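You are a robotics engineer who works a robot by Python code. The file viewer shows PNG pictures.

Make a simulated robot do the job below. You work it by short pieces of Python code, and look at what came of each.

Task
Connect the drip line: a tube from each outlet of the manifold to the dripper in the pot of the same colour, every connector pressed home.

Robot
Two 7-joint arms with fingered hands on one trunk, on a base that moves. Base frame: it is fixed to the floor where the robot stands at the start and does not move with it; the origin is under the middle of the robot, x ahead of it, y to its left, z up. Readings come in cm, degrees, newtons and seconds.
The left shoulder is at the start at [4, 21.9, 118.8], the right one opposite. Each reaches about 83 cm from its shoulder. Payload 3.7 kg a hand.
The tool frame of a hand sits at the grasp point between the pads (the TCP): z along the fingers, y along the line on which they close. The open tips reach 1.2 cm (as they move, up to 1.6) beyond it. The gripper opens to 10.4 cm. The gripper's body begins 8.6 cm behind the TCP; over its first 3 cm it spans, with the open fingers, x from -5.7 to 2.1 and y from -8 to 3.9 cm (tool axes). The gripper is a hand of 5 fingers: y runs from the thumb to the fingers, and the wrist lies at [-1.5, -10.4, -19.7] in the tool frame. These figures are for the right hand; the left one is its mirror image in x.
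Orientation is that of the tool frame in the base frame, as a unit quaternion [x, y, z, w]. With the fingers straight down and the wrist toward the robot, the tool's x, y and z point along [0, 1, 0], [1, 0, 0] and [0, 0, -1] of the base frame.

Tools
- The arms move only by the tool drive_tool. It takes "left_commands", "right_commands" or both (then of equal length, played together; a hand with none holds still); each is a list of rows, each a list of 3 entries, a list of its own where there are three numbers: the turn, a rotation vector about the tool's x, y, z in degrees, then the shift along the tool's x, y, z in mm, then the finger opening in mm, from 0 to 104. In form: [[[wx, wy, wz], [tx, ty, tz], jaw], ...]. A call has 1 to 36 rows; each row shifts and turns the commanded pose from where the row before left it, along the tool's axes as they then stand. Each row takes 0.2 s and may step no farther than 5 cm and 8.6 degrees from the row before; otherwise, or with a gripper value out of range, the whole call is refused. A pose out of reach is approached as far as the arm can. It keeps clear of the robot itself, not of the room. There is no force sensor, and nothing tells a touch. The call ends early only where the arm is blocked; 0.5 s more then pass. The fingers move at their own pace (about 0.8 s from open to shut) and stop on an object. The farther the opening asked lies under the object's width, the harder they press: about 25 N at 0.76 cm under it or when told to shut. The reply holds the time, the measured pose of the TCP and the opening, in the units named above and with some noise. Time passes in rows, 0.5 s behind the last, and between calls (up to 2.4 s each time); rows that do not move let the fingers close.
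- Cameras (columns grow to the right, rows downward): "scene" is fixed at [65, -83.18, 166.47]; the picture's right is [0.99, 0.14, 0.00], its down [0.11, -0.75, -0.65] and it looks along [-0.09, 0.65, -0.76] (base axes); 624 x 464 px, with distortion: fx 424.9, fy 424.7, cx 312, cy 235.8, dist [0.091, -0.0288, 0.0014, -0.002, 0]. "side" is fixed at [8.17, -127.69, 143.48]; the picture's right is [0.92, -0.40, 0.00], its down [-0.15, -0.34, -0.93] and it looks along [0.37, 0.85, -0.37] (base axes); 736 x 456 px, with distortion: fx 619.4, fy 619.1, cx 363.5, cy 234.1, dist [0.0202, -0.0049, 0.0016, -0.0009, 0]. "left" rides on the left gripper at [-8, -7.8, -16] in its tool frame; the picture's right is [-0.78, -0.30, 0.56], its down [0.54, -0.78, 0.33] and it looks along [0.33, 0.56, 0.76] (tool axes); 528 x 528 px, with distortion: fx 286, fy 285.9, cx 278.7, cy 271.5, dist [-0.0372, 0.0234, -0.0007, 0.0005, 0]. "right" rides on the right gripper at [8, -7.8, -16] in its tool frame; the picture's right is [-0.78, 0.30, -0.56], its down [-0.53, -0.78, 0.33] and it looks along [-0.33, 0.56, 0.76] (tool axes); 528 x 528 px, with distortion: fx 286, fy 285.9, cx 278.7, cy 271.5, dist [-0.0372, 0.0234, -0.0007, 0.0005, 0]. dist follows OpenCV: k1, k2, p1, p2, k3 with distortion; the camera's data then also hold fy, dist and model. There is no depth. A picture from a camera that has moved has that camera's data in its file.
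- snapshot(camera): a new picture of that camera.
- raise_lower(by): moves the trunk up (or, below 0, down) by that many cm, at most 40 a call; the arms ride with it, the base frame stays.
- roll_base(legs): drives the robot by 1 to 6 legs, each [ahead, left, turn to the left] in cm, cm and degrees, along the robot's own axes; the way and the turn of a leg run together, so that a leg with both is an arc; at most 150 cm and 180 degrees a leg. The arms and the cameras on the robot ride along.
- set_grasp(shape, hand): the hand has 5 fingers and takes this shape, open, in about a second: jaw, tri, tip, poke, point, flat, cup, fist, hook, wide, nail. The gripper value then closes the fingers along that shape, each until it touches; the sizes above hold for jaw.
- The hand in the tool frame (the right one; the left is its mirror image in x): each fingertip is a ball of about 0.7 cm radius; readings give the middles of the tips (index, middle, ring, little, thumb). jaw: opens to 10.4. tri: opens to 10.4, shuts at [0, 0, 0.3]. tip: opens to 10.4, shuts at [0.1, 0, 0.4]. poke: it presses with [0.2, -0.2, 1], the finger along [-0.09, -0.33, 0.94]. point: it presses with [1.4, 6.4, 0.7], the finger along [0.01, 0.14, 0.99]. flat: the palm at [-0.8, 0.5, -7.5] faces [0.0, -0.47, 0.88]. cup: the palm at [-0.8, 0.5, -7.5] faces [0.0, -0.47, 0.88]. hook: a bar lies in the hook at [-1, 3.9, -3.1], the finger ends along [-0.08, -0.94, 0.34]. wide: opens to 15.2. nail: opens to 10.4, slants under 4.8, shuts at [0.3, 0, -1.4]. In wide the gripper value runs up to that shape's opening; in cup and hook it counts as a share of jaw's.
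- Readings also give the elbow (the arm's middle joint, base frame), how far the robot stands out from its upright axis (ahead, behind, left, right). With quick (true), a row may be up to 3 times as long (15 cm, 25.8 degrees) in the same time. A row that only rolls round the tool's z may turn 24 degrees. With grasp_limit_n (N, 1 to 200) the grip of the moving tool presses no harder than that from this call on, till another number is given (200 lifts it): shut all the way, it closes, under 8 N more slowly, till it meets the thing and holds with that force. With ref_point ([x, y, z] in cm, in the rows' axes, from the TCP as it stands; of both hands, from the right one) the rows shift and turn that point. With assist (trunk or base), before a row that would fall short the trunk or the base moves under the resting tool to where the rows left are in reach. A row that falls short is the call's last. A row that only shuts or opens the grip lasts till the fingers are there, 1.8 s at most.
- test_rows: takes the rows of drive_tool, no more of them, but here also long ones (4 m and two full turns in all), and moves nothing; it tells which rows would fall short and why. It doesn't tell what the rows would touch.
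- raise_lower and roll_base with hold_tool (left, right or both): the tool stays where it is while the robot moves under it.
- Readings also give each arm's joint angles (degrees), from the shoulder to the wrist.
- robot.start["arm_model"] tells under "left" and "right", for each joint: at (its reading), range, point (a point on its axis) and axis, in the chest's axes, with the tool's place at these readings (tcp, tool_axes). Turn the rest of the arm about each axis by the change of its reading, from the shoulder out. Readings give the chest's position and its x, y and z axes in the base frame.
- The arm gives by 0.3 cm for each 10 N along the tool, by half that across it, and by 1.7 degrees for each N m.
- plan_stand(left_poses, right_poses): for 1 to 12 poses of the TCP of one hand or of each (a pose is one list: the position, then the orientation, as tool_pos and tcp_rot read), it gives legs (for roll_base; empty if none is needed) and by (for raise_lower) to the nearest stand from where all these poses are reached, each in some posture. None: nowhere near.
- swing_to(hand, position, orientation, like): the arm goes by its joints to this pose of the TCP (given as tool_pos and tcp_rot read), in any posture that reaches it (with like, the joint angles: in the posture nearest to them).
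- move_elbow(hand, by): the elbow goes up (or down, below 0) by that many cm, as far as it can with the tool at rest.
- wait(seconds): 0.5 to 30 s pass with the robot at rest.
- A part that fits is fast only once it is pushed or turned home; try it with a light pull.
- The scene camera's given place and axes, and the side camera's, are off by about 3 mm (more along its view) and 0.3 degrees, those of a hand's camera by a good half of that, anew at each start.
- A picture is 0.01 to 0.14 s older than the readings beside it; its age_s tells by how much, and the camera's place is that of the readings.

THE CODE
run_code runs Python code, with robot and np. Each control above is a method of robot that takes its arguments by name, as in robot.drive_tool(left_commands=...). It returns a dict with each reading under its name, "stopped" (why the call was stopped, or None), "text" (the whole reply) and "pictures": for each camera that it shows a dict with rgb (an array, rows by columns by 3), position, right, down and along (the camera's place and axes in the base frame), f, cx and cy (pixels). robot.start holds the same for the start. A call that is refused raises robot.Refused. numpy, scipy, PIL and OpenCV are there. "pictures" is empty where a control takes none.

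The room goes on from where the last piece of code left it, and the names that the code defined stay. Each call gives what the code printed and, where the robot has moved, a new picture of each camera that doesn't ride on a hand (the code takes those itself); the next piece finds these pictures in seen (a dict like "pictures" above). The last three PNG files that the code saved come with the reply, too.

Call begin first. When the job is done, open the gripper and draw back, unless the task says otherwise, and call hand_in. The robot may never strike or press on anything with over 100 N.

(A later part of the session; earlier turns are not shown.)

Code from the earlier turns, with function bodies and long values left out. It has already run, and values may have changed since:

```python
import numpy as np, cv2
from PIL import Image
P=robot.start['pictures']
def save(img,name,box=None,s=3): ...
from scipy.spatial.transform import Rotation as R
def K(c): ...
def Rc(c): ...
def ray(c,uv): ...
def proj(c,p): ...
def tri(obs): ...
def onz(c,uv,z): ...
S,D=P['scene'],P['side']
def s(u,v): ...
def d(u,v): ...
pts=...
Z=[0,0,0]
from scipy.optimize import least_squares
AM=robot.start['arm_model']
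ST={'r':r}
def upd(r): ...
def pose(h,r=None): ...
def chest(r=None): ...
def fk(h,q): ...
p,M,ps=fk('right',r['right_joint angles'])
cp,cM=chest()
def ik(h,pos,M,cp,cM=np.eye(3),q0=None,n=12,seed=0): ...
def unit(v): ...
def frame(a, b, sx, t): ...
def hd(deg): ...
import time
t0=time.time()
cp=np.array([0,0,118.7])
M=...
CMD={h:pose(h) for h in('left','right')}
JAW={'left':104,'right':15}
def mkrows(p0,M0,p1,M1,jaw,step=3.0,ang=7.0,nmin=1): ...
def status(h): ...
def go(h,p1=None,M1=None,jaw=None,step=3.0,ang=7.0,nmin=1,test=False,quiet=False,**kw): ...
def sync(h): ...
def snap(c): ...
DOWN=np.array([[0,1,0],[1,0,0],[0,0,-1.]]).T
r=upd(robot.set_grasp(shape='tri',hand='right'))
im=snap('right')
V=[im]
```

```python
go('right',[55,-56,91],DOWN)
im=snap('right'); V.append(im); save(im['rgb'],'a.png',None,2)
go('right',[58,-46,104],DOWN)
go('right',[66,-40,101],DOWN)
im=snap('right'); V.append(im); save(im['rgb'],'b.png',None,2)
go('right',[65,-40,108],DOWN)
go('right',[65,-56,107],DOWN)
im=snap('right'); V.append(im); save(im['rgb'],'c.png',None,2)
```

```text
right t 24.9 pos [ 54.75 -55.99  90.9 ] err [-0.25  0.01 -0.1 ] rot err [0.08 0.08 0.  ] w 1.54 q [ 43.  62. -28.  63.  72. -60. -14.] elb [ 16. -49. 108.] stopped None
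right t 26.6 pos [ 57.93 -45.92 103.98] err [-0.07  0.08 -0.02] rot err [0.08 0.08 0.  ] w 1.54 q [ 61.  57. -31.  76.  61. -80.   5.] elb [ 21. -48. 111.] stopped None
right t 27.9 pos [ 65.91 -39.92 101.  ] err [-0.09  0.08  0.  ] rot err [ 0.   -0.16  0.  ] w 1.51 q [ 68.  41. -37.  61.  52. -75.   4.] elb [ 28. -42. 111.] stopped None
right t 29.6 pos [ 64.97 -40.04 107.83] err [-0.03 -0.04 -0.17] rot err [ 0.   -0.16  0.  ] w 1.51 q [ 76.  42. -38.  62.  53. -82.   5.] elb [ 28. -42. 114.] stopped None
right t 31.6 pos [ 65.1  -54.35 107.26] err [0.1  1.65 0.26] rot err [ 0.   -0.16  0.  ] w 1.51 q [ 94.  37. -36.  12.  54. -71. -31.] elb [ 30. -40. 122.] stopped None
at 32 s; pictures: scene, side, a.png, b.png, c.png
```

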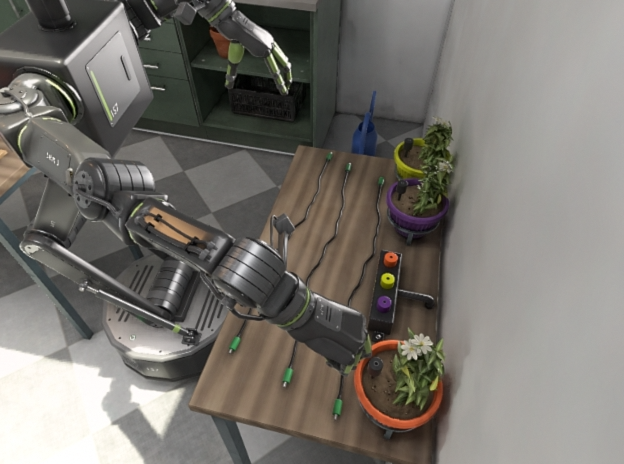

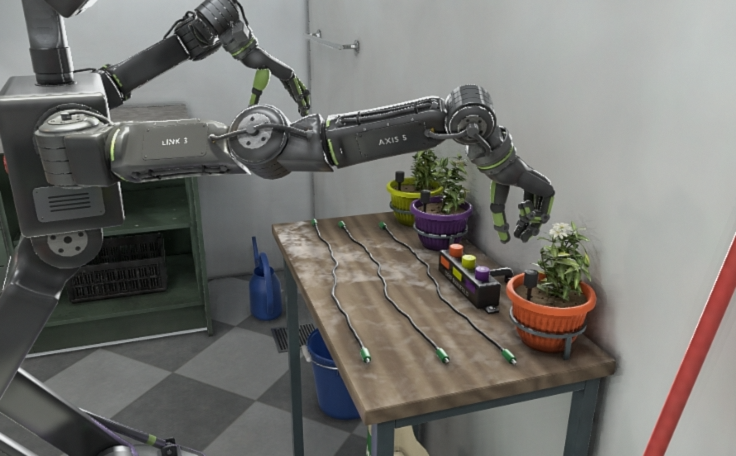

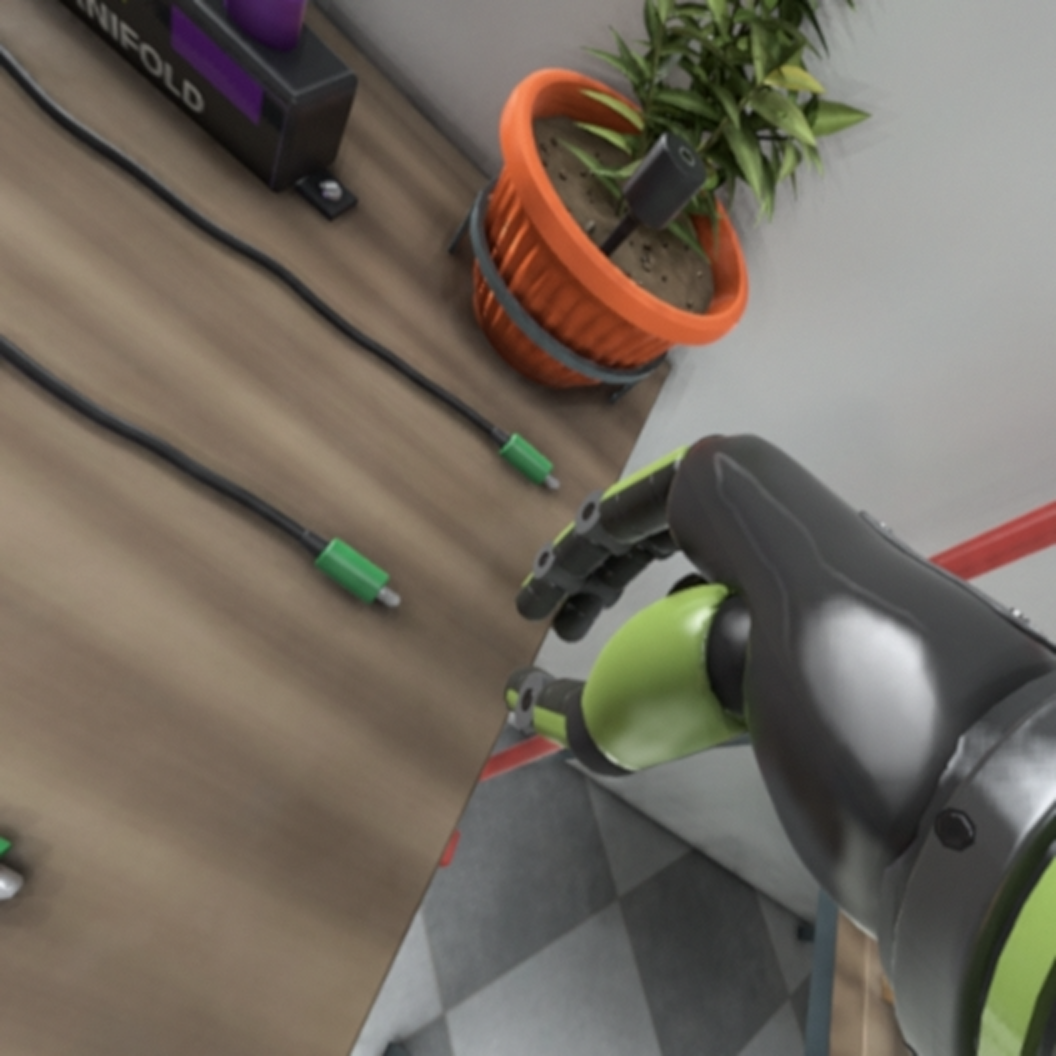

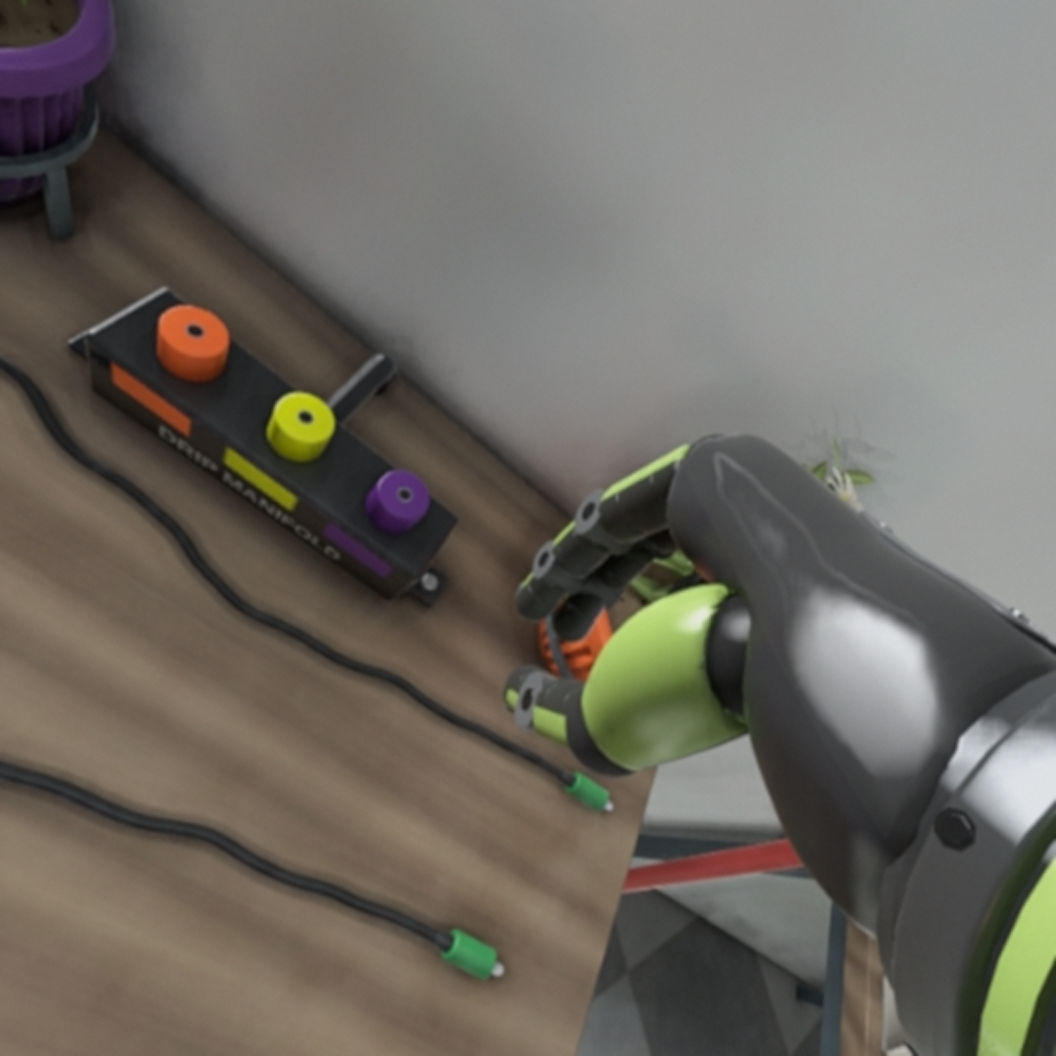

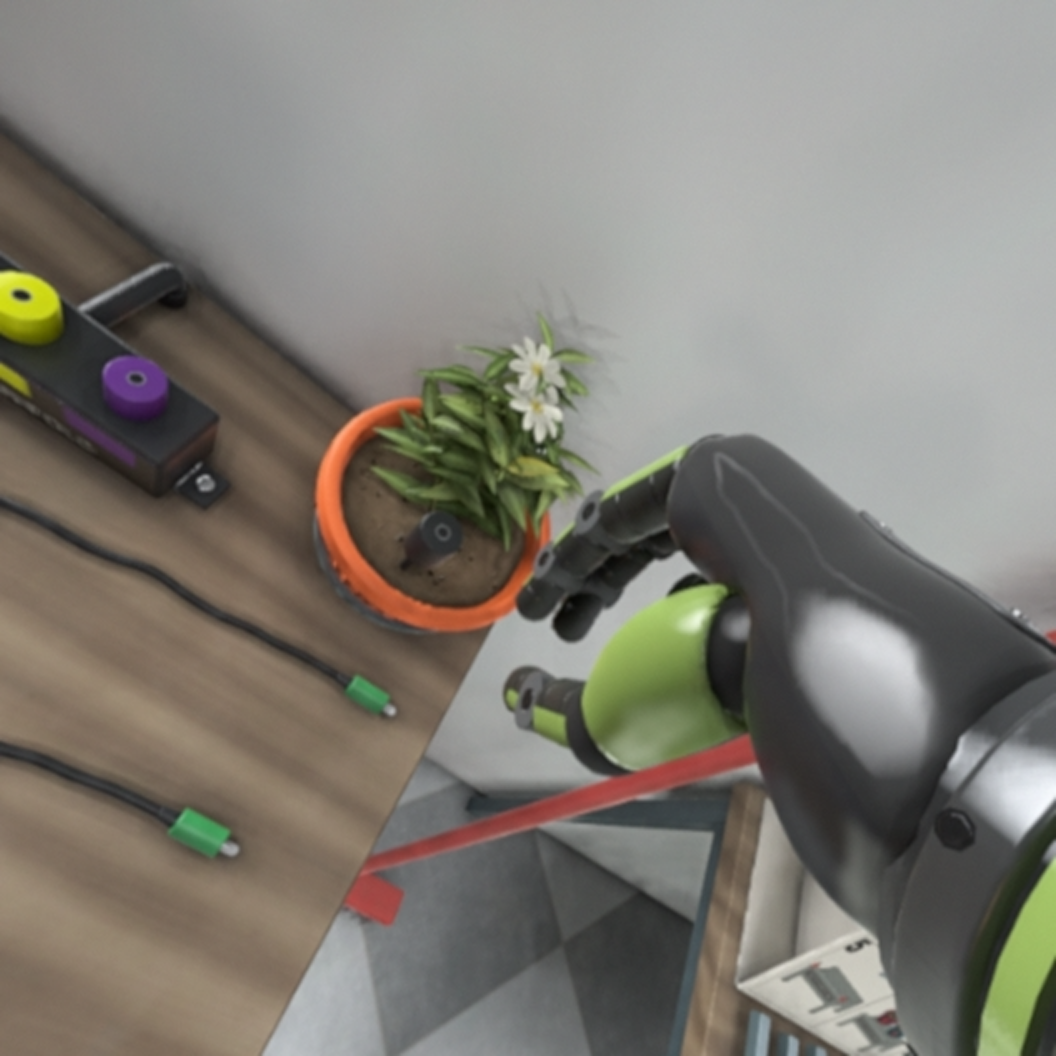

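```python
sync('right')
def go(h,p1=None,M1=None,jaw=None,step=3.0,ang=7.0,nmin=1,test=False,quiet=False,tol=0.8,**kw):
    p0,M0=CMD[h]
    p1=p0 if p1 is None else np.array(p1,float); M1=M0 if M1 is None else M1
    jaw=JAW[h] if jaw is None else jaw
    rows=mkrows(p0,M0,p1,M1,jaw,step,ang,nmin)
    if test:
        rr=robot.test_rows(**{h+'_commands':mkrows(p0,M0,p1,M1,jaw,max(step,np.linalg.norm(p1-p0)/30),7)}); print(rr['text'][:700]); return 'every row is in reach' in rr['text']
    JAW[h]=jaw
    for i in range(0,len(rows),36):
        r=upd(robot.drive_tool(**{h+'_commands':rows[i:i+36]},**kw))
        if r['stopped'] or 'short' in r['text']:
            print('STOPPED',r['stopped']); status(h); CMD[h]=pose(h); raise RuntimeError(r['text'])
    CMD[h]=(p1,M1)
    if not quiet: status(h)
    if np.linalg.norm(pose(h)[0]-p1)>tol: raise RuntimeError('off target '+r['text'])
    return r
go('right',[55,-50,108],DOWN)
def h2(c,u,v): return (c,((u+.5)/2-.5,(v+.5)/2-.5))
print('legs',onz(S,(90,337),0),onz(S,(135,258),0))
print('benchtop',onz(S,(30,165),75), onz(S,(0,195),75))
print('leg',onz(P['right'],(237,450),0),'broom',onz(P['right'],(210,353),0),onz(P['right'],(255,380),0),'bag',onz(P['right'],(80,268),0),onz(P['right'],(130,305),0), 'tableleg',onz(P['right'],(165,374),0))
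print('bench',tri([h2(P['right'],712,1010),h2(V[3],748,785)]))
for n,o in {'B barb tip':[h2(V[0],338,640),h2(V[1],399,603),h2(V[2],503,972),h2(V[3],239,852)],
 'B green front':[h2(V[0],323,633),h2(V[1],378,589),h2(V[2],490,965),h2(V[3],222,845)],
 'B green back':[h2(V[0],287,606),h2(V[1],326,553),h2(V[2],450,943),h2(V[3],178,821)],
 'pu':[h2(V[0],248,200),h2(V[2],405,494),h2(V[3],136,378)],
 'ye':[h2(V[0],149,113),h2(V[2],305,416),h2(V[3],21,294)],
 'or':[h2(V[0],30,8),h2(V[2],195,330)],
 'd_or':[h2(V[0],533,332),h2(V[1],687,155),h2(V[3],442,532)]}.items(): print(n,*tri(o))
save(V[1]['rgb'],'a.png',(140,250,220,320),12)
save(V[2]['rgb'],'b.png',(70,145,230,275),7)
```

```text
right t 33.9 pos [ 54.57 -49.67 108.06] err [-0.43  0.33  0.06] rot err [-0.08  0.24  0.  ] w 1.51 q [ 61.  62. -27.  78.  65. -85.   1.] elb [ 19. -50. 113.] stopped None
legs [-39.09  -9.77   0.  ] [-38.08  32.41   0.  ]
benchtop [-38.67  11.7   75.  ] [-39.49  -2.29  75.  ]
leg [ 25.99 -98.91   0.  ] broom [ 59.04 -68.28   0.  ] [ 57.27 -95.85   0.  ] bag [65.34 -1.58  0.  ] [ 61.51 -26.12   0.  ] tableleg [ 42.38 -53.8    0.  ]
bench (array([ 24.25,  37.95, 195.11]), [0.83, 0.83])
B barb tip [ 56.29 -51.98  84.94] [0.11, 0.0, 0.08, 0.15]
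B green front [ 56.33 -51.02  84.96] [0.06, 0.07, 0.03, 0.14]
B green back [ 56.67 -48.53  84.72] [0.1, 0.01, 0.07, 0.11]
pu [ 74.15 -34.33  91.04] [0.04, 0.03, 0.06]
ye [ 74.77 -28.35  91.04] [0.06, 0.04, 0.07]
or [ 75.32 -22.43  91.13] [0.03, 0.03]
d_or [ 72.02 -51.06  98.39] [0.07, 0.01, 0.07]
at 34 s; pictures: scene, side, a.png, b.png
```

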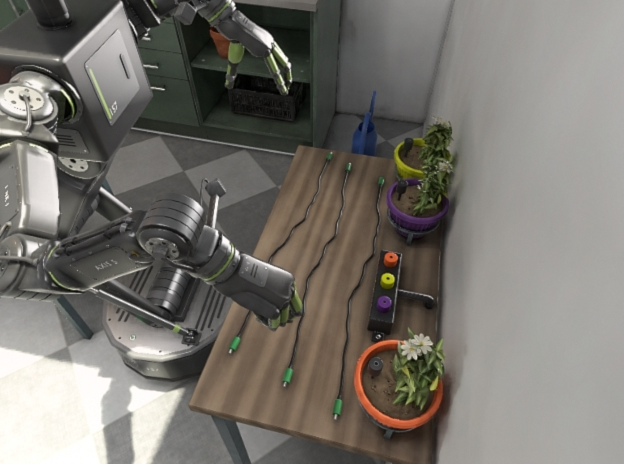

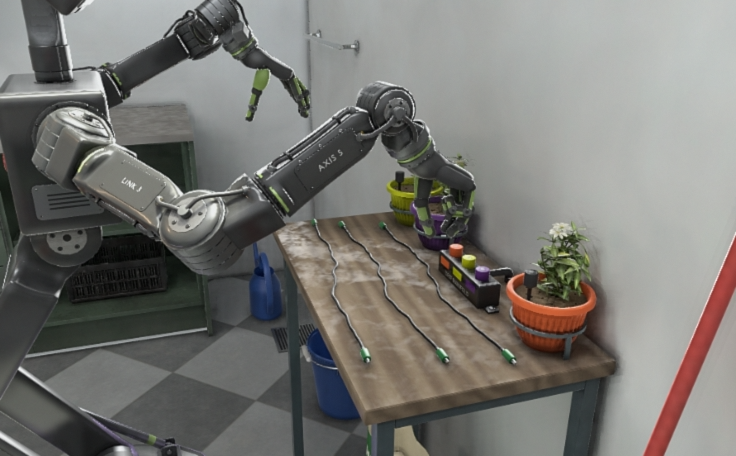

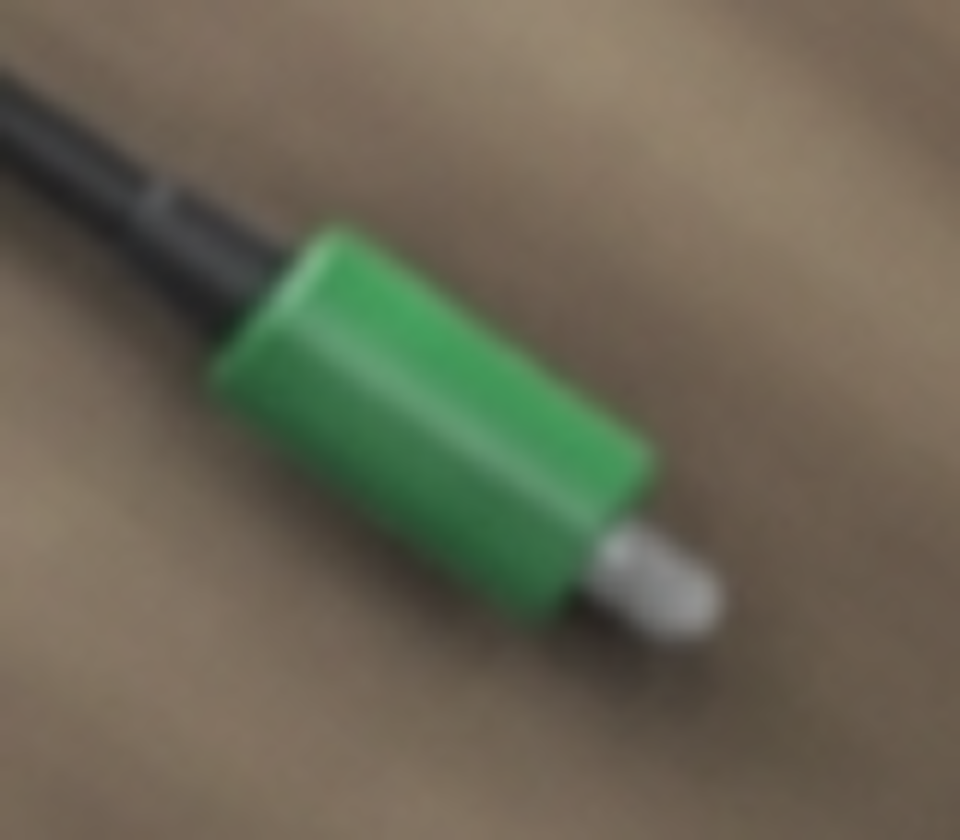

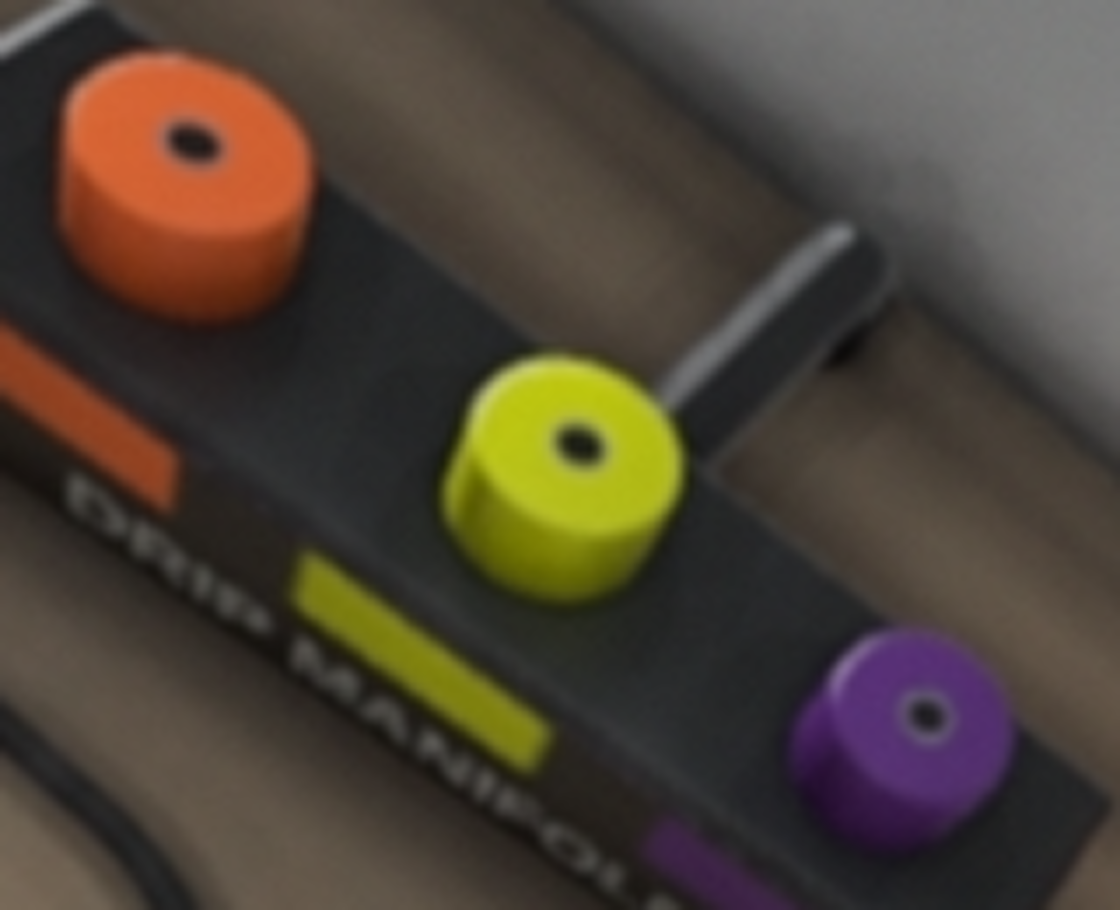

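```python
sync('right')
def Rz(d): return R.from_euler('z',d,degrees=True).as_matrix()
def Ry(d): return R.from_euler('y',d,degrees=True).as_matrix()
def Rx(d): return R.from_euler('x',d,degrees=True).as_matrix()
for p_,M_ in [([62,-38,103],Rz(40)@DOWN),([64,-30,102],Ry(-30)@DOWN),([62,-22,104],Rz(-15)@Rx(-25)@DOWN),([66,-14,108],Ry(-15)@DOWN)]:
    if p_[1]>-31 and pose('left')[0][1]<10:
        sync('left'); go('left',[42,22,118],DOWN)
    if go('right',p_,M_,test=True):
        go('right',p_,M_); V.append(snap('right'))
ps=np.array([snap('right')['r']['right_tool_pos'] for i in range(6)]);print(ps)
def grid(ims,name,n=2,s=1.3):
    a=[cv2.resize(i['rgb'] if isinstance(i,dict) else i,None,fx=s,fy=s,interpolation=cv2.INTER_CUBIC) for i in ims]
    while len(a)%n: a.append(a[0]*0)
    Image.fromarray(np.vstack([np.hstack(a[i:i+n]) for i in range(0,len(a),n)])).save(name)
grid(V[4:],'a.png')
```

```text
every row is in reach
right fingertips at the last pose, as now bent (base frame): [[62.8, -36.7, 102.5], [63.9, -37.8, 102.5], [63.3, -40.5, 108.4], [64.0, -41.5, 109.1], [61.1, -39.1, 102.6]]
right t 35.6 pos [ 62.09 -38.21 102.79] err [ 0.09 -0.21 -0.21] rot err [-0.15 -0.06  0.2 ] w 1.51 q [ 70.  42. -32.  54.  74. -85. -40.] elb [ 28. -42. 112.] stopped None
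left t 38.4 pos [ 41.93  22.08 117.94] err [-0.07  0.08 -0.06] rot err [0.   0.   0.16] w 10.33 q [113.  60. -77. 122.  85. -95.  62.] elb [ 20.  48. 127.] stopped None
every row is in reach
right fingertips at the last pose, as now bent (base frame): [[65.6, -29.4, 102.2], [65.7, -31.0, 102.3], [60.8, -32.7, 106.3], [60.4, -33.9, 106.8], [63.1, -30.2, 100.8]]
right t 41.0 pos [ 64.23 -30.21 102.01] err [ 0.23 -0.21  0.01] rot err [-0.04  0.08 -0.18] w 1.51 q [ 39.  42. -24.  99.  24. -57.  29.] elb [ 21. -42. 102.] stopped None
every row is in reach
right fingertips at the last pose, as now bent (base frame): [[63.7, -22.0, 103.1], [63.4, -23.4, 103.8], [61.5, -21.9, 109.9], [61.2, -22.7, 111.0], [60.7, -21.9, 103.6]]
right t 43.5 pos [ 62.12 -22.02 103.88] err [ 0.12 -0.02 -0.12] rot err [ 0.03 -0.06  0.11] w 1.51 q [  68.   16.  -44.   76.    9. -109.   29.] elb [ 33. -30. 109.] stopped None
every row is in reach
right fingertips at the last pose, as now bent (base frame): [[67.6, -13.3, 107.8], [67.7, -14.9, 107.9], [64.1, -16.6, 113.0], [63.8, -17.8, 113.6], [64.8, -14.2, 107.2]]
right t 45.0 pos [ 66.13 -14.17 107.81] err [ 0.13 -0.17 -0.19] rot err [-0.08 -0.19 -0.01] w 1.51 q [ 62.  17. -33.  86.  20. -86.  30.] elb [ 32. -30. 107.] stopped None
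[[ 66.13 -14.17 107.81]
 [ 66.13 -14.17 107.81]
 [ 66.13 -14.17 107.81]
 [ 66.13 -14.17 107.81]
 [ 66.13 -14.17 107.81]
 [ 66.13 -14.17 107.81]]
at 45 s; pictures: scene, side, a.png
```

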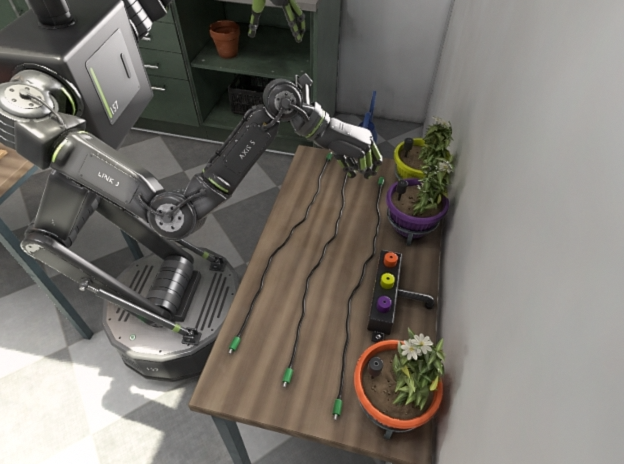

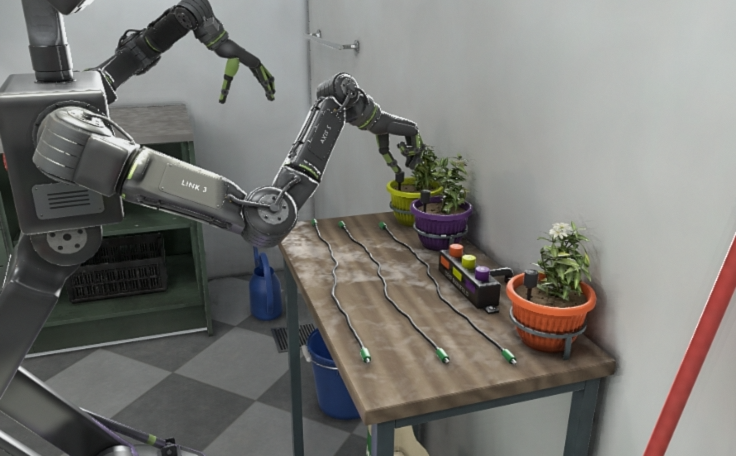

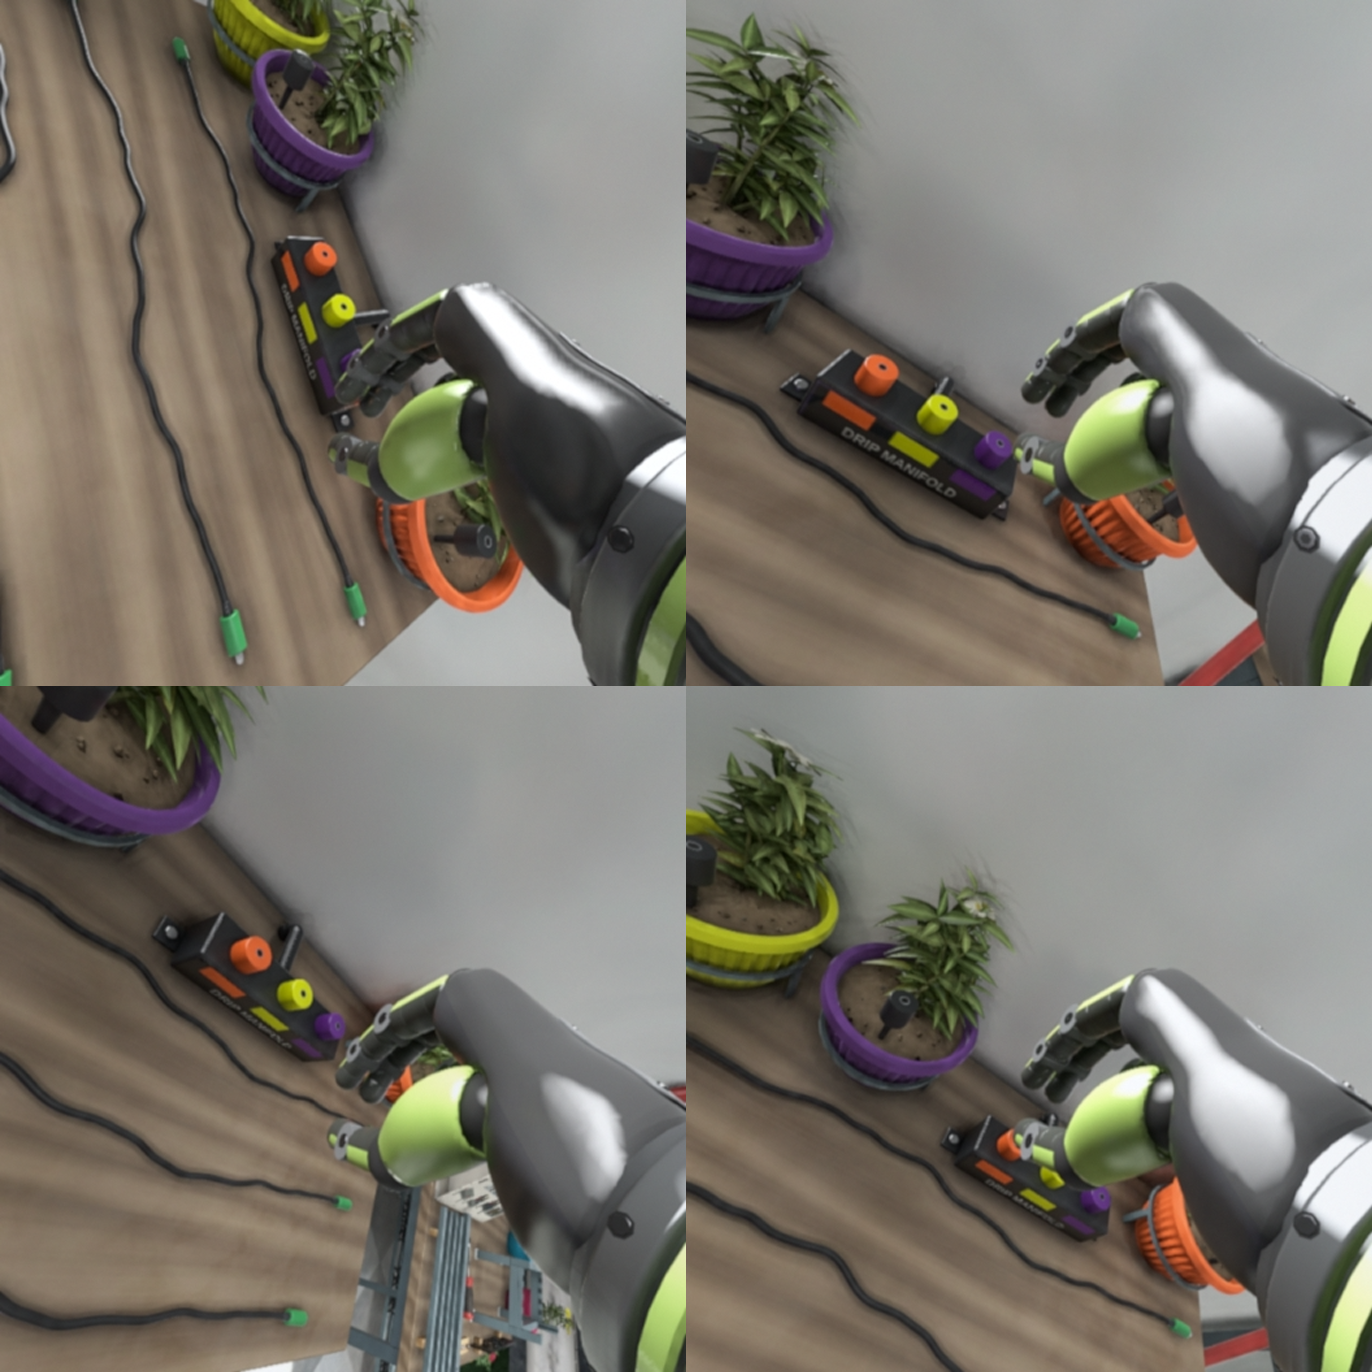

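```python
rr=robot.snapshot(camera='right'); print(rr.keys(), rr['text'])
print(np.array([snap('right')['position'] for i in range(4)]))
print(np.array([upd(robot.wait(seconds=0.5))['right_tool_pos'] for i in range(4)]))
go('right',[45,-40,112],DOWN)
upd(robot.set_grasp(shape='tip',hand='left')); sync('left'); JAW['left']=30
VL=[]
for p_,M_ in [([58,18,100],DOWN),([66,12,108],Rz(-10)@DOWN),([64,0,108],Rz(-35)@DOWN),([63,-14,103],Ry(-30)@Rz(-20)@DOWN),([58,-18,101],Rz(-15)@Rx(10)@DOWN)]:
    if go('left',p_,M_,test=True):
        go('left',p_,M_); VL.append(snap('left'))
grid(VL,'a.png',3,1.0)
```

```text
dict_keys(['stopped', 'text', 'taken', 'pictures']) taken
[[ 54.48  -6.12 121.34]
 [ 54.48  -6.12 121.34]
 [ 54.48  -6.12 121.34]
 [ 54.48  -6.12 121.34]]
[[ 66.16 -14.15 107.8 ]
 [ 66.16 -14.16 107.79]
 [ 66.16 -14.16 107.79]
 [ 66.16 -14.16 107.79]]
right t 49.9 pos [ 45.2  -40.15 111.77] err [ 0.2  -0.15 -0.23] rot err [-0.08 -0.41  0.16] w 1.51 q [  46.   65.   -7.  110.   67. -100.   22.] elb [ 15. -50. 111.] stopped None
every row is in reach
left fingertips at the last pose, as now bent (base frame): [[63.7, 17.9, 99.9], [57.5, 18.8, 104.5], [57.1, 20.4, 105.3], [57.0, 21.5, 105.8], [51.9, 17.9, 99.9]]
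left t 53.4 pos [ 57.76  17.95 100.14] err [-0.24 -0.05  0.14] rot err [-0.32  0.   -0.08] w 2.79 q [ 90.  44. -89.  98.  59. -70.  60.] elb [ 29.  43. 119.] stopped None
every row is in reach
left fingertips at the last pose, as now bent (base frame): [[68.0, 11.5, 107.7], [65.6, 12.9, 112.8], [65.6, 14.5, 113.6], [65.7, 15.6, 114.3], [63.6, 12.3, 107.8]]
left t 55.5 pos [ 65.92  11.96 107.93] err [-0.08 -0.04 -0.07] rot err [-0.26 -0.22  0.02] w 2.79 q [ 97.  26. -85.  69.  72. -69.  36.] elb [ 33.  34. 123.] stopped None
every row is in reach
left fingertips at the last pose, as now bent (base frame): [[65.6, -1.3, 107.8], [64.0, 0.9, 112.9], [64.7, 2.4, 113.7], [65.2, 3.4, 114.4], [61.9, 1.3, 107.9]]
left t 57.1 pos [ 63.87   0.17 108.06] err [-0.13  0.17  0.06] rot err [-0.41  0.04 -0.23] w 2.79 q [ 95.  14. -80.  62.  81. -65.  14.] elb [ 35.  28. 122.] stopped None
every row is in reach
left fingertips at the last pose, as now bent (base frame): [[64.7, -14.9, 104.0], [60.3, -13.1, 107.3], [60.1, -11.5, 108.1], [60.0, -10.4, 108.9], [61.0, -13.3, 101.9]]
left t 59.3 pos [ 62.56 -14.23 103.24] err [-0.44 -0.23  0.24] rot err [-0.32 -0.15 -0.34] w 2.79 q [ 89.  -2. -95.  75.  24. -63.  73.] elb [ 36.  19. 118.] stopped None
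every row is in reach
left fingertips at the last pose, as now bent (base frame): [[59.8, -18.6, 100.9], [57.3, -17.9, 106.1], [57.4, -16.4, 107.1], [57.6, -15.5, 108.0], [55.5, -17.4, 101.0]]
left t 60.9 pos [ 57.74 -18.07 101.19] err [-0.26 -0.07  0.19] rot err [-0.15  0.22 -0.32] w 2.79 q [ 90. -20. -85.  46.  53. -77.  50.] elb [ 33.   9. 119.] stopped None
at 61 s; pictures: scene, side, a.png
```

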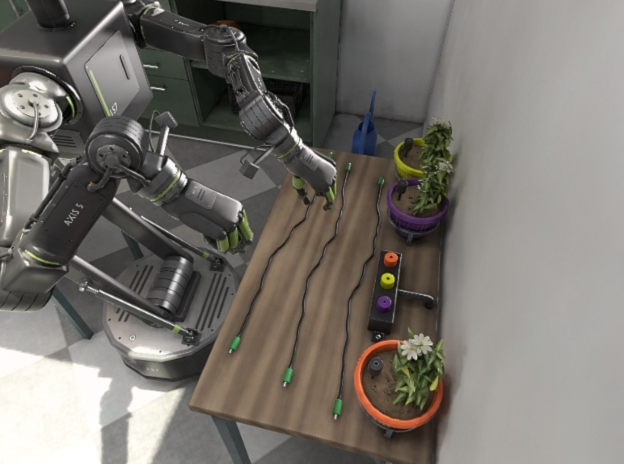

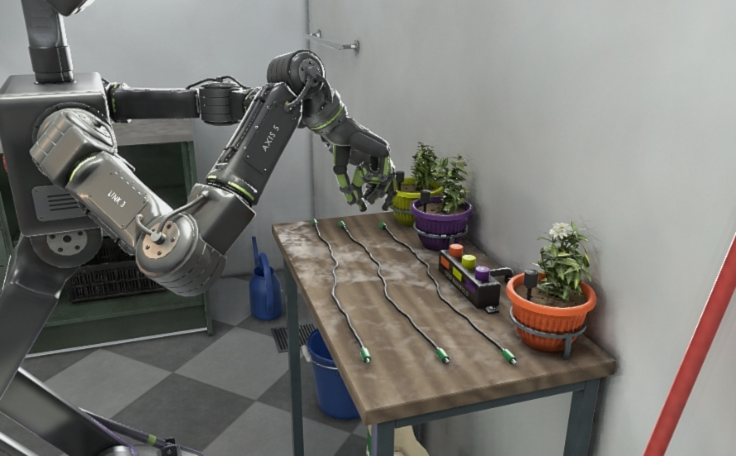

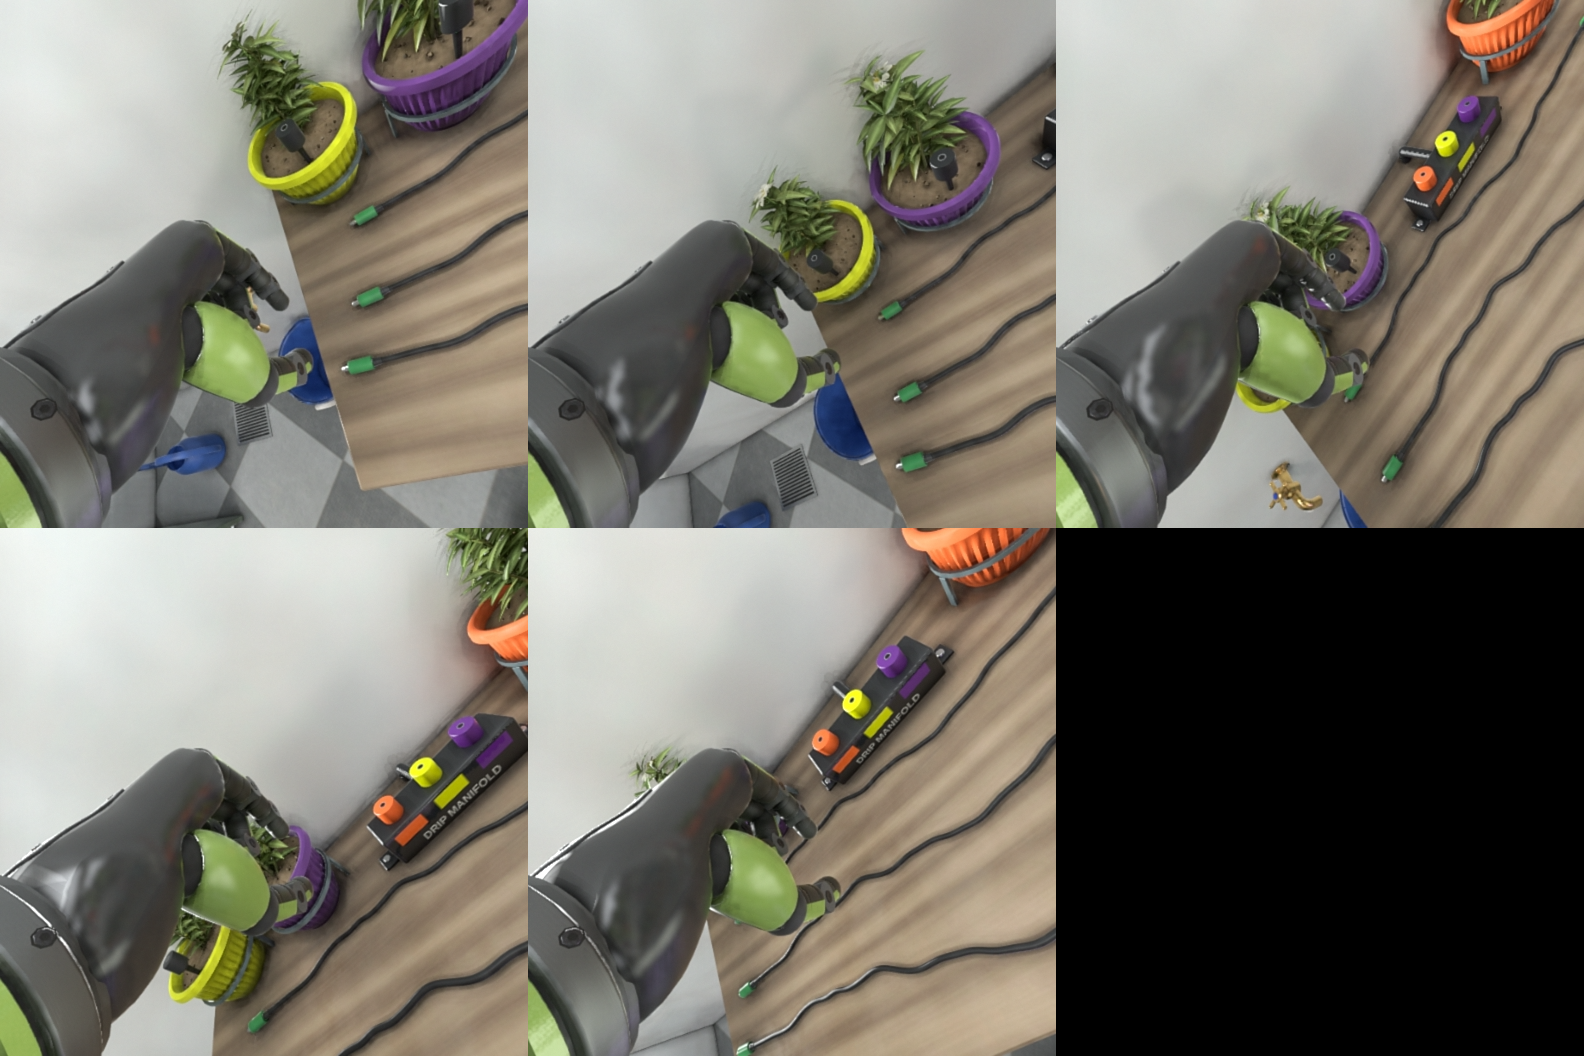

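```python
from scipy import ndimage as ndi
OFF={k:np.zeros(6) for k in('left','right','scene','side')}
def cor(c,name,off=None):
    o=OFF[name] if off is None else off
    M=Rc(c).T; u,_,vt=np.linalg.svd(M); M=u@vt
    M2=M@R.from_rotvec(np.radians(o[3:])).as_matrix()
    d=dict(c); d['position']=np.array(c['position'])+M@o[:3]; d['right'],d['down'],d['along']=M2.T; return d
def rect(c,p,half=1.6,res=0.04):
    g=np.arange(-half,half+1e-6,res); X,Y=np.meshgrid(g,g)
    uv=proj(c,np.c_[p[0]+X.ravel(),p[1]+Y.ravel(),np.full(X.size,p[2])]).reshape(X.shape+(2,)).astype(np.float32)
    return cv2.remap(c['rgb'],uv[...,0],uv[...,1],cv2.INTER_CUBIC),g
def findhole(c,p,search=1.0,rad=0.62):
    res=0.04; im,g=rect(c,p,search+rad+0.1,res); im=im.astype(np.float32)
    n=int(rad/res)+1; yy,xx=np.mgrid[-n:n+1,-n:n+1]; rr=np.hypot(xx,yy)*res
    edges=np.arange(0,rad+.01,0.08); N=(rr<edges[-1]).sum()
    tot=cv2.filter2D(im**2,-1,(rr<edges[-1]).astype(np.float32)).sum(2); mean=cv2.filter2D(im,-1,(rr<edges[-1]).astype(np.float32))
    ex=0
    for a,b in zip(edges[:-1],edges[1:]):
        k=((rr>=a)&(rr<b)).astype(np.float32); ex=ex+(cv2.filter2D(im,-1,k)**2).sum(2)/k.sum()
    m2=(mean**2).sum(2)/N
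    sc=(ex-m2)/(tot-m2+N*15); sc[:n]=0;sc[-n:]=0;sc[:,:n]=0;sc[:,-n:]=0
    i,j=np.unravel_index(sc.argmax(),sc.shape)
    def sub(a,b,c_): return 0.5*(a-c_)/(a-2*b+c_-1e-9)
    q=np.array([p[0]+g[j]+res*sub(*sc[i,j-1:j+2]),p[1]+g[i]+res*sub(*sc[i-1:i+2,j]),p[2]])
    return proj(c,q),float(sc.max()),q
def gmask(rgb):
    a=rgb.astype(float); r_,g_,b_=a[...,0],a[...,1],a[...,2]
    return np.minimum((g_-r_)/(g_+10), 1)*((b_>0.85*r_)&(g_>b_*1.1))
def greens(c):
    big=cv2.resize(c['rgb'],None,fx=4,fy=4,interpolation=cv2.INTER_CUBIC)
    m=gmask(big)>0.17; m=ndi.binary_fill_holes(ndi.binary_closing(m,iterations=3)); lab,n=ndi.label(m); out=[]
    for i in range(1,n+1):
        ys,xs=np.nonzero(lab==i)
        if len(xs)<150 or xs.min()<6 or ys.min()<6 or xs.max()>m.shape[1]-7 or ys.max()>m.shape[0]-7: continue
        out.append((np.array([xs.mean()+.5,ys.mean()+.5])/4-.5,len(xs)/16))
    return out
G0={'m_or':[75.3,-22.5,91.1],'m_ye':[74.8,-28.4,91.1],'m_pu':[74.2,-34.3,91.1],'d_or':[72.1,-51,98.4],'d_pu':[76.6,-5.8,98.4],'d_ye':[78,10.4,98.4],
'Ar':[44.6,-44.6,84.8],'Br':[56.5,-49.8,84.8],'Cr':[66.7,-54.2,84.8],'Al':[57,18,84.8],'Bl':[63.2,14,84.8],'Cl':[72.7,9.3,84.8]}
G0={k:np.array(v) for k,v in G0.items()}
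views=[('right',v) for v in V]+[('left',v) for v in VL]+[('right',P['right']),('left',P['left']),('scene',S),('side',D)]
OBS=[];tiles=[]
for vi,(nm,c) in enumerate(views):
    gs=greens(c)
    for k,p in G0.items():
        if nm in('scene','side'): p=p+np.array([-1,-1.1,1.3])
        uv=proj(c,p); H,W=c['rgb'].shape[:2]
        dv=p-c['position']
        if dv@c['along']<5 or not(8<uv[0]<W-8 and 8<uv[1]<H-8): continue
        if k[1]=='_':
            if -dv[2]/np.linalg.norm(dv)<0.35 or nm=='side': continue
            uv2,sc,q=findhole(c,p,0.9)
            if sc<0.55: continue
        else:
            if not gs: continue
            b=min(gs,key=lambda g:np.linalg.norm(g[0]-uv)); uv2=b[0]; sc=0
            if np.linalg.norm(uv2-uv)>1.6*c['f']/np.linalg.norm(dv): continue
        OBS.append((vi,k,uv2))
        t=cv2.warpAffine(c['rgb'],np.array([[4,0,60-4*uv2[0]],[0,4,60-4*uv2[1]]]),(120,120),flags=cv2.INTER_CUBIC)
        cv2.circle(t,(60,60),1,(255,0,0),-1); cv2.putText(t,f'{len(OBS)-1} v{vi} {k}',(1,11),0,0.4,(255,255,255),1); tiles.append(t)
grid(tiles,'a.png',12,1)
```

```text
at 61 s; pictures: a.png
```

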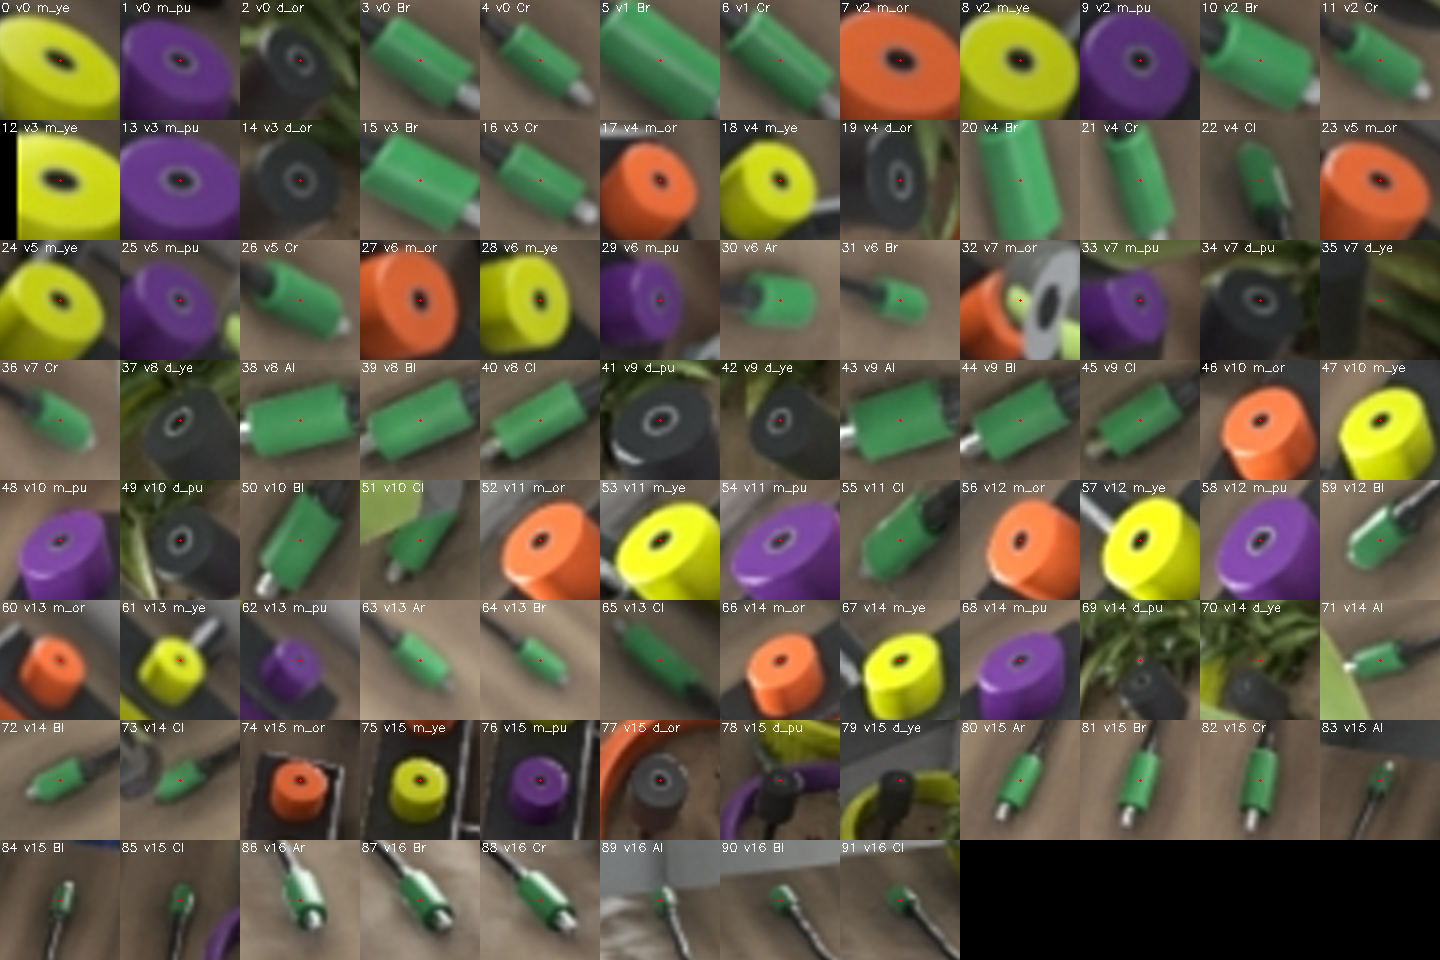

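```python
bad={32,35,51,69,70,73,59}
O=[o for i,o in enumerate(OBS) if i not in bad]
for k in ['m_or','m_ye','m_pu','d_or','d_pu','d_ye']: O.append((16,k,np.array(pts[k][1][1])))
names=list(G0); cams=['left','right','scene','side']
def runBA(O,views,pv=0.05,rv=0.05):
    nv=len(views)
    def un(x):
        return {c:x[6*i:6*i+6] for i,c in enumerate(cams)},{k:x[24+3*i:27+3*i] for i,k in enumerate(names)},x[24+3*len(names):].reshape(nv,6)
    def f(x,raw=False):
        of,G,pvw=un(x); cs=[cor(c,n,of[n]+(pvw[i] if n in('left','right') else 0)) for i,(n,c) in enumerate(views)]
        res=[]
        for vi,k,uv in O:
            e=proj(cs[vi],G[k])-uv
            w=0.25 if k[1]=='_' else 0.5
            if views[vi][0]=='side': w=0.6
            res.append(e if raw else e/w)
        if raw: return np.array(res)
        pr=[of[c]/np.array(([.2]*3+[.2]*3) if c in('left','right') else [.3,.3,.5,.3,.3,.3]) for c in cams]
        return np.r_[np.ravel(res),np.ravel(pr),(pvw/np.array([pv]*3+[rv]*3)).ravel()]
    x0=np.r_[np.zeros(24),np.ravel([G0[k] for k in names]),np.zeros(nv*6)]
    s_=least_squares(f,x0,loss='soft_l1',f_scale=2)
    return un(s_.x),f(s_.x,True),s_
(of,G,pvw),res,s_=runBA(O,views)
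print(of); 
for k in G: print(k,G[k])
for vi in range(len(views)):
    e=np.array([r_ for o,r_ in zip(O,res) if o[0]==vi]); print(vi,views[vi][0],len(e),np.sqrt((e**2).mean()).round(2),pvw[vi])
print(s_.cost*2,len(O)*2)
```

```text
{'left': array([-0.09, -0.23,  0.21,  0.07, -0.23, -0.04]), 'right': array([ 0.07,  0.17, -0.27,  0.09,  0.05,  0.17]), 'scene': array([ 0.21, -0.12, -0.03,  0.07,  0.42, -0.06]), 'side': array([ 0.12,  0.06,  0.81, -0.18,  0.05, -0.2 ])}
m_or [ 75.24 -22.38  91.24]
m_ye [ 74.64 -28.35  91.23]
m_pu [ 74.04 -34.3   91.23]
d_or [ 72.07 -51.17  98.36]
d_pu [76.6  -5.41 98.45]
d_ye [78.36 11.45 98.43]
Ar [ 44.34 -44.54  84.93]
Br [ 56.34 -49.73  84.97]
Cr [ 66.53 -54.3   85.01]
Al [56.91 18.6  85.04]
Bl [63.03 14.29 85.1 ]
Cl [72.67  9.73 85.17]
0 right 5 0.16 [ 0.    0.05 -0.02 -0.01 -0.01 -0.03]
1 right 2 0.11 [-0.01  0.02  0.   -0.01 -0.01 -0.  ]
2 right 5 0.12 [ 0.01 -0.05 -0.03  0.02  0.01  0.  ]
3 right 5 0.13 [-0.01 -0.07 -0.03  0.02 -0.02  0.02]
4 right 6 0.25 [-0.16 -0.01  0.08  0.   -0.04  0.01]
5 right 4 0.11 [ 0.04  0.09  0.01 -0.03  0.02 -0.02]
6 right 5 0.08 [-0.03  0.   -0.02 -0.01 -0.02  0.  ]
7 right 3 0.18 [ 0.04 -0.02  0.02  0.01  0.02  0.02]
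8 left 4 0.28 [ 0.02 -0.04  0.04  0.02  0.01 -0.02]
9 left 5 0.33 [ 0.01  0.09 -0.06 -0.06  0.01  0.05]
10 left 5 0.15 [ 0.04  0.04  0.03 -0.03  0.01 -0.  ]
11 left 4 0.19 [-0.   -0.    0.05  0.02 -0.01  0.01]
12 left 3 0.06 [-0.01 -0.1  -0.03  0.06 -0.   -0.01]
13 right 6 0.16 [ 0.06  0.   -0.02  0.01  0.05  0.02]
14 left 5 0.21 [-0.05 -0.   -0.02  0.   -0.04 -0.03]
15 scene 12 0.12 [0. 0. 0. 0. 0. 0.]
16 side 12 0.37 [0. 0. 0. 0. 0. 0.]
89.71185209571533 182
at 61 s; pictures: none, as the robot has not moved
```

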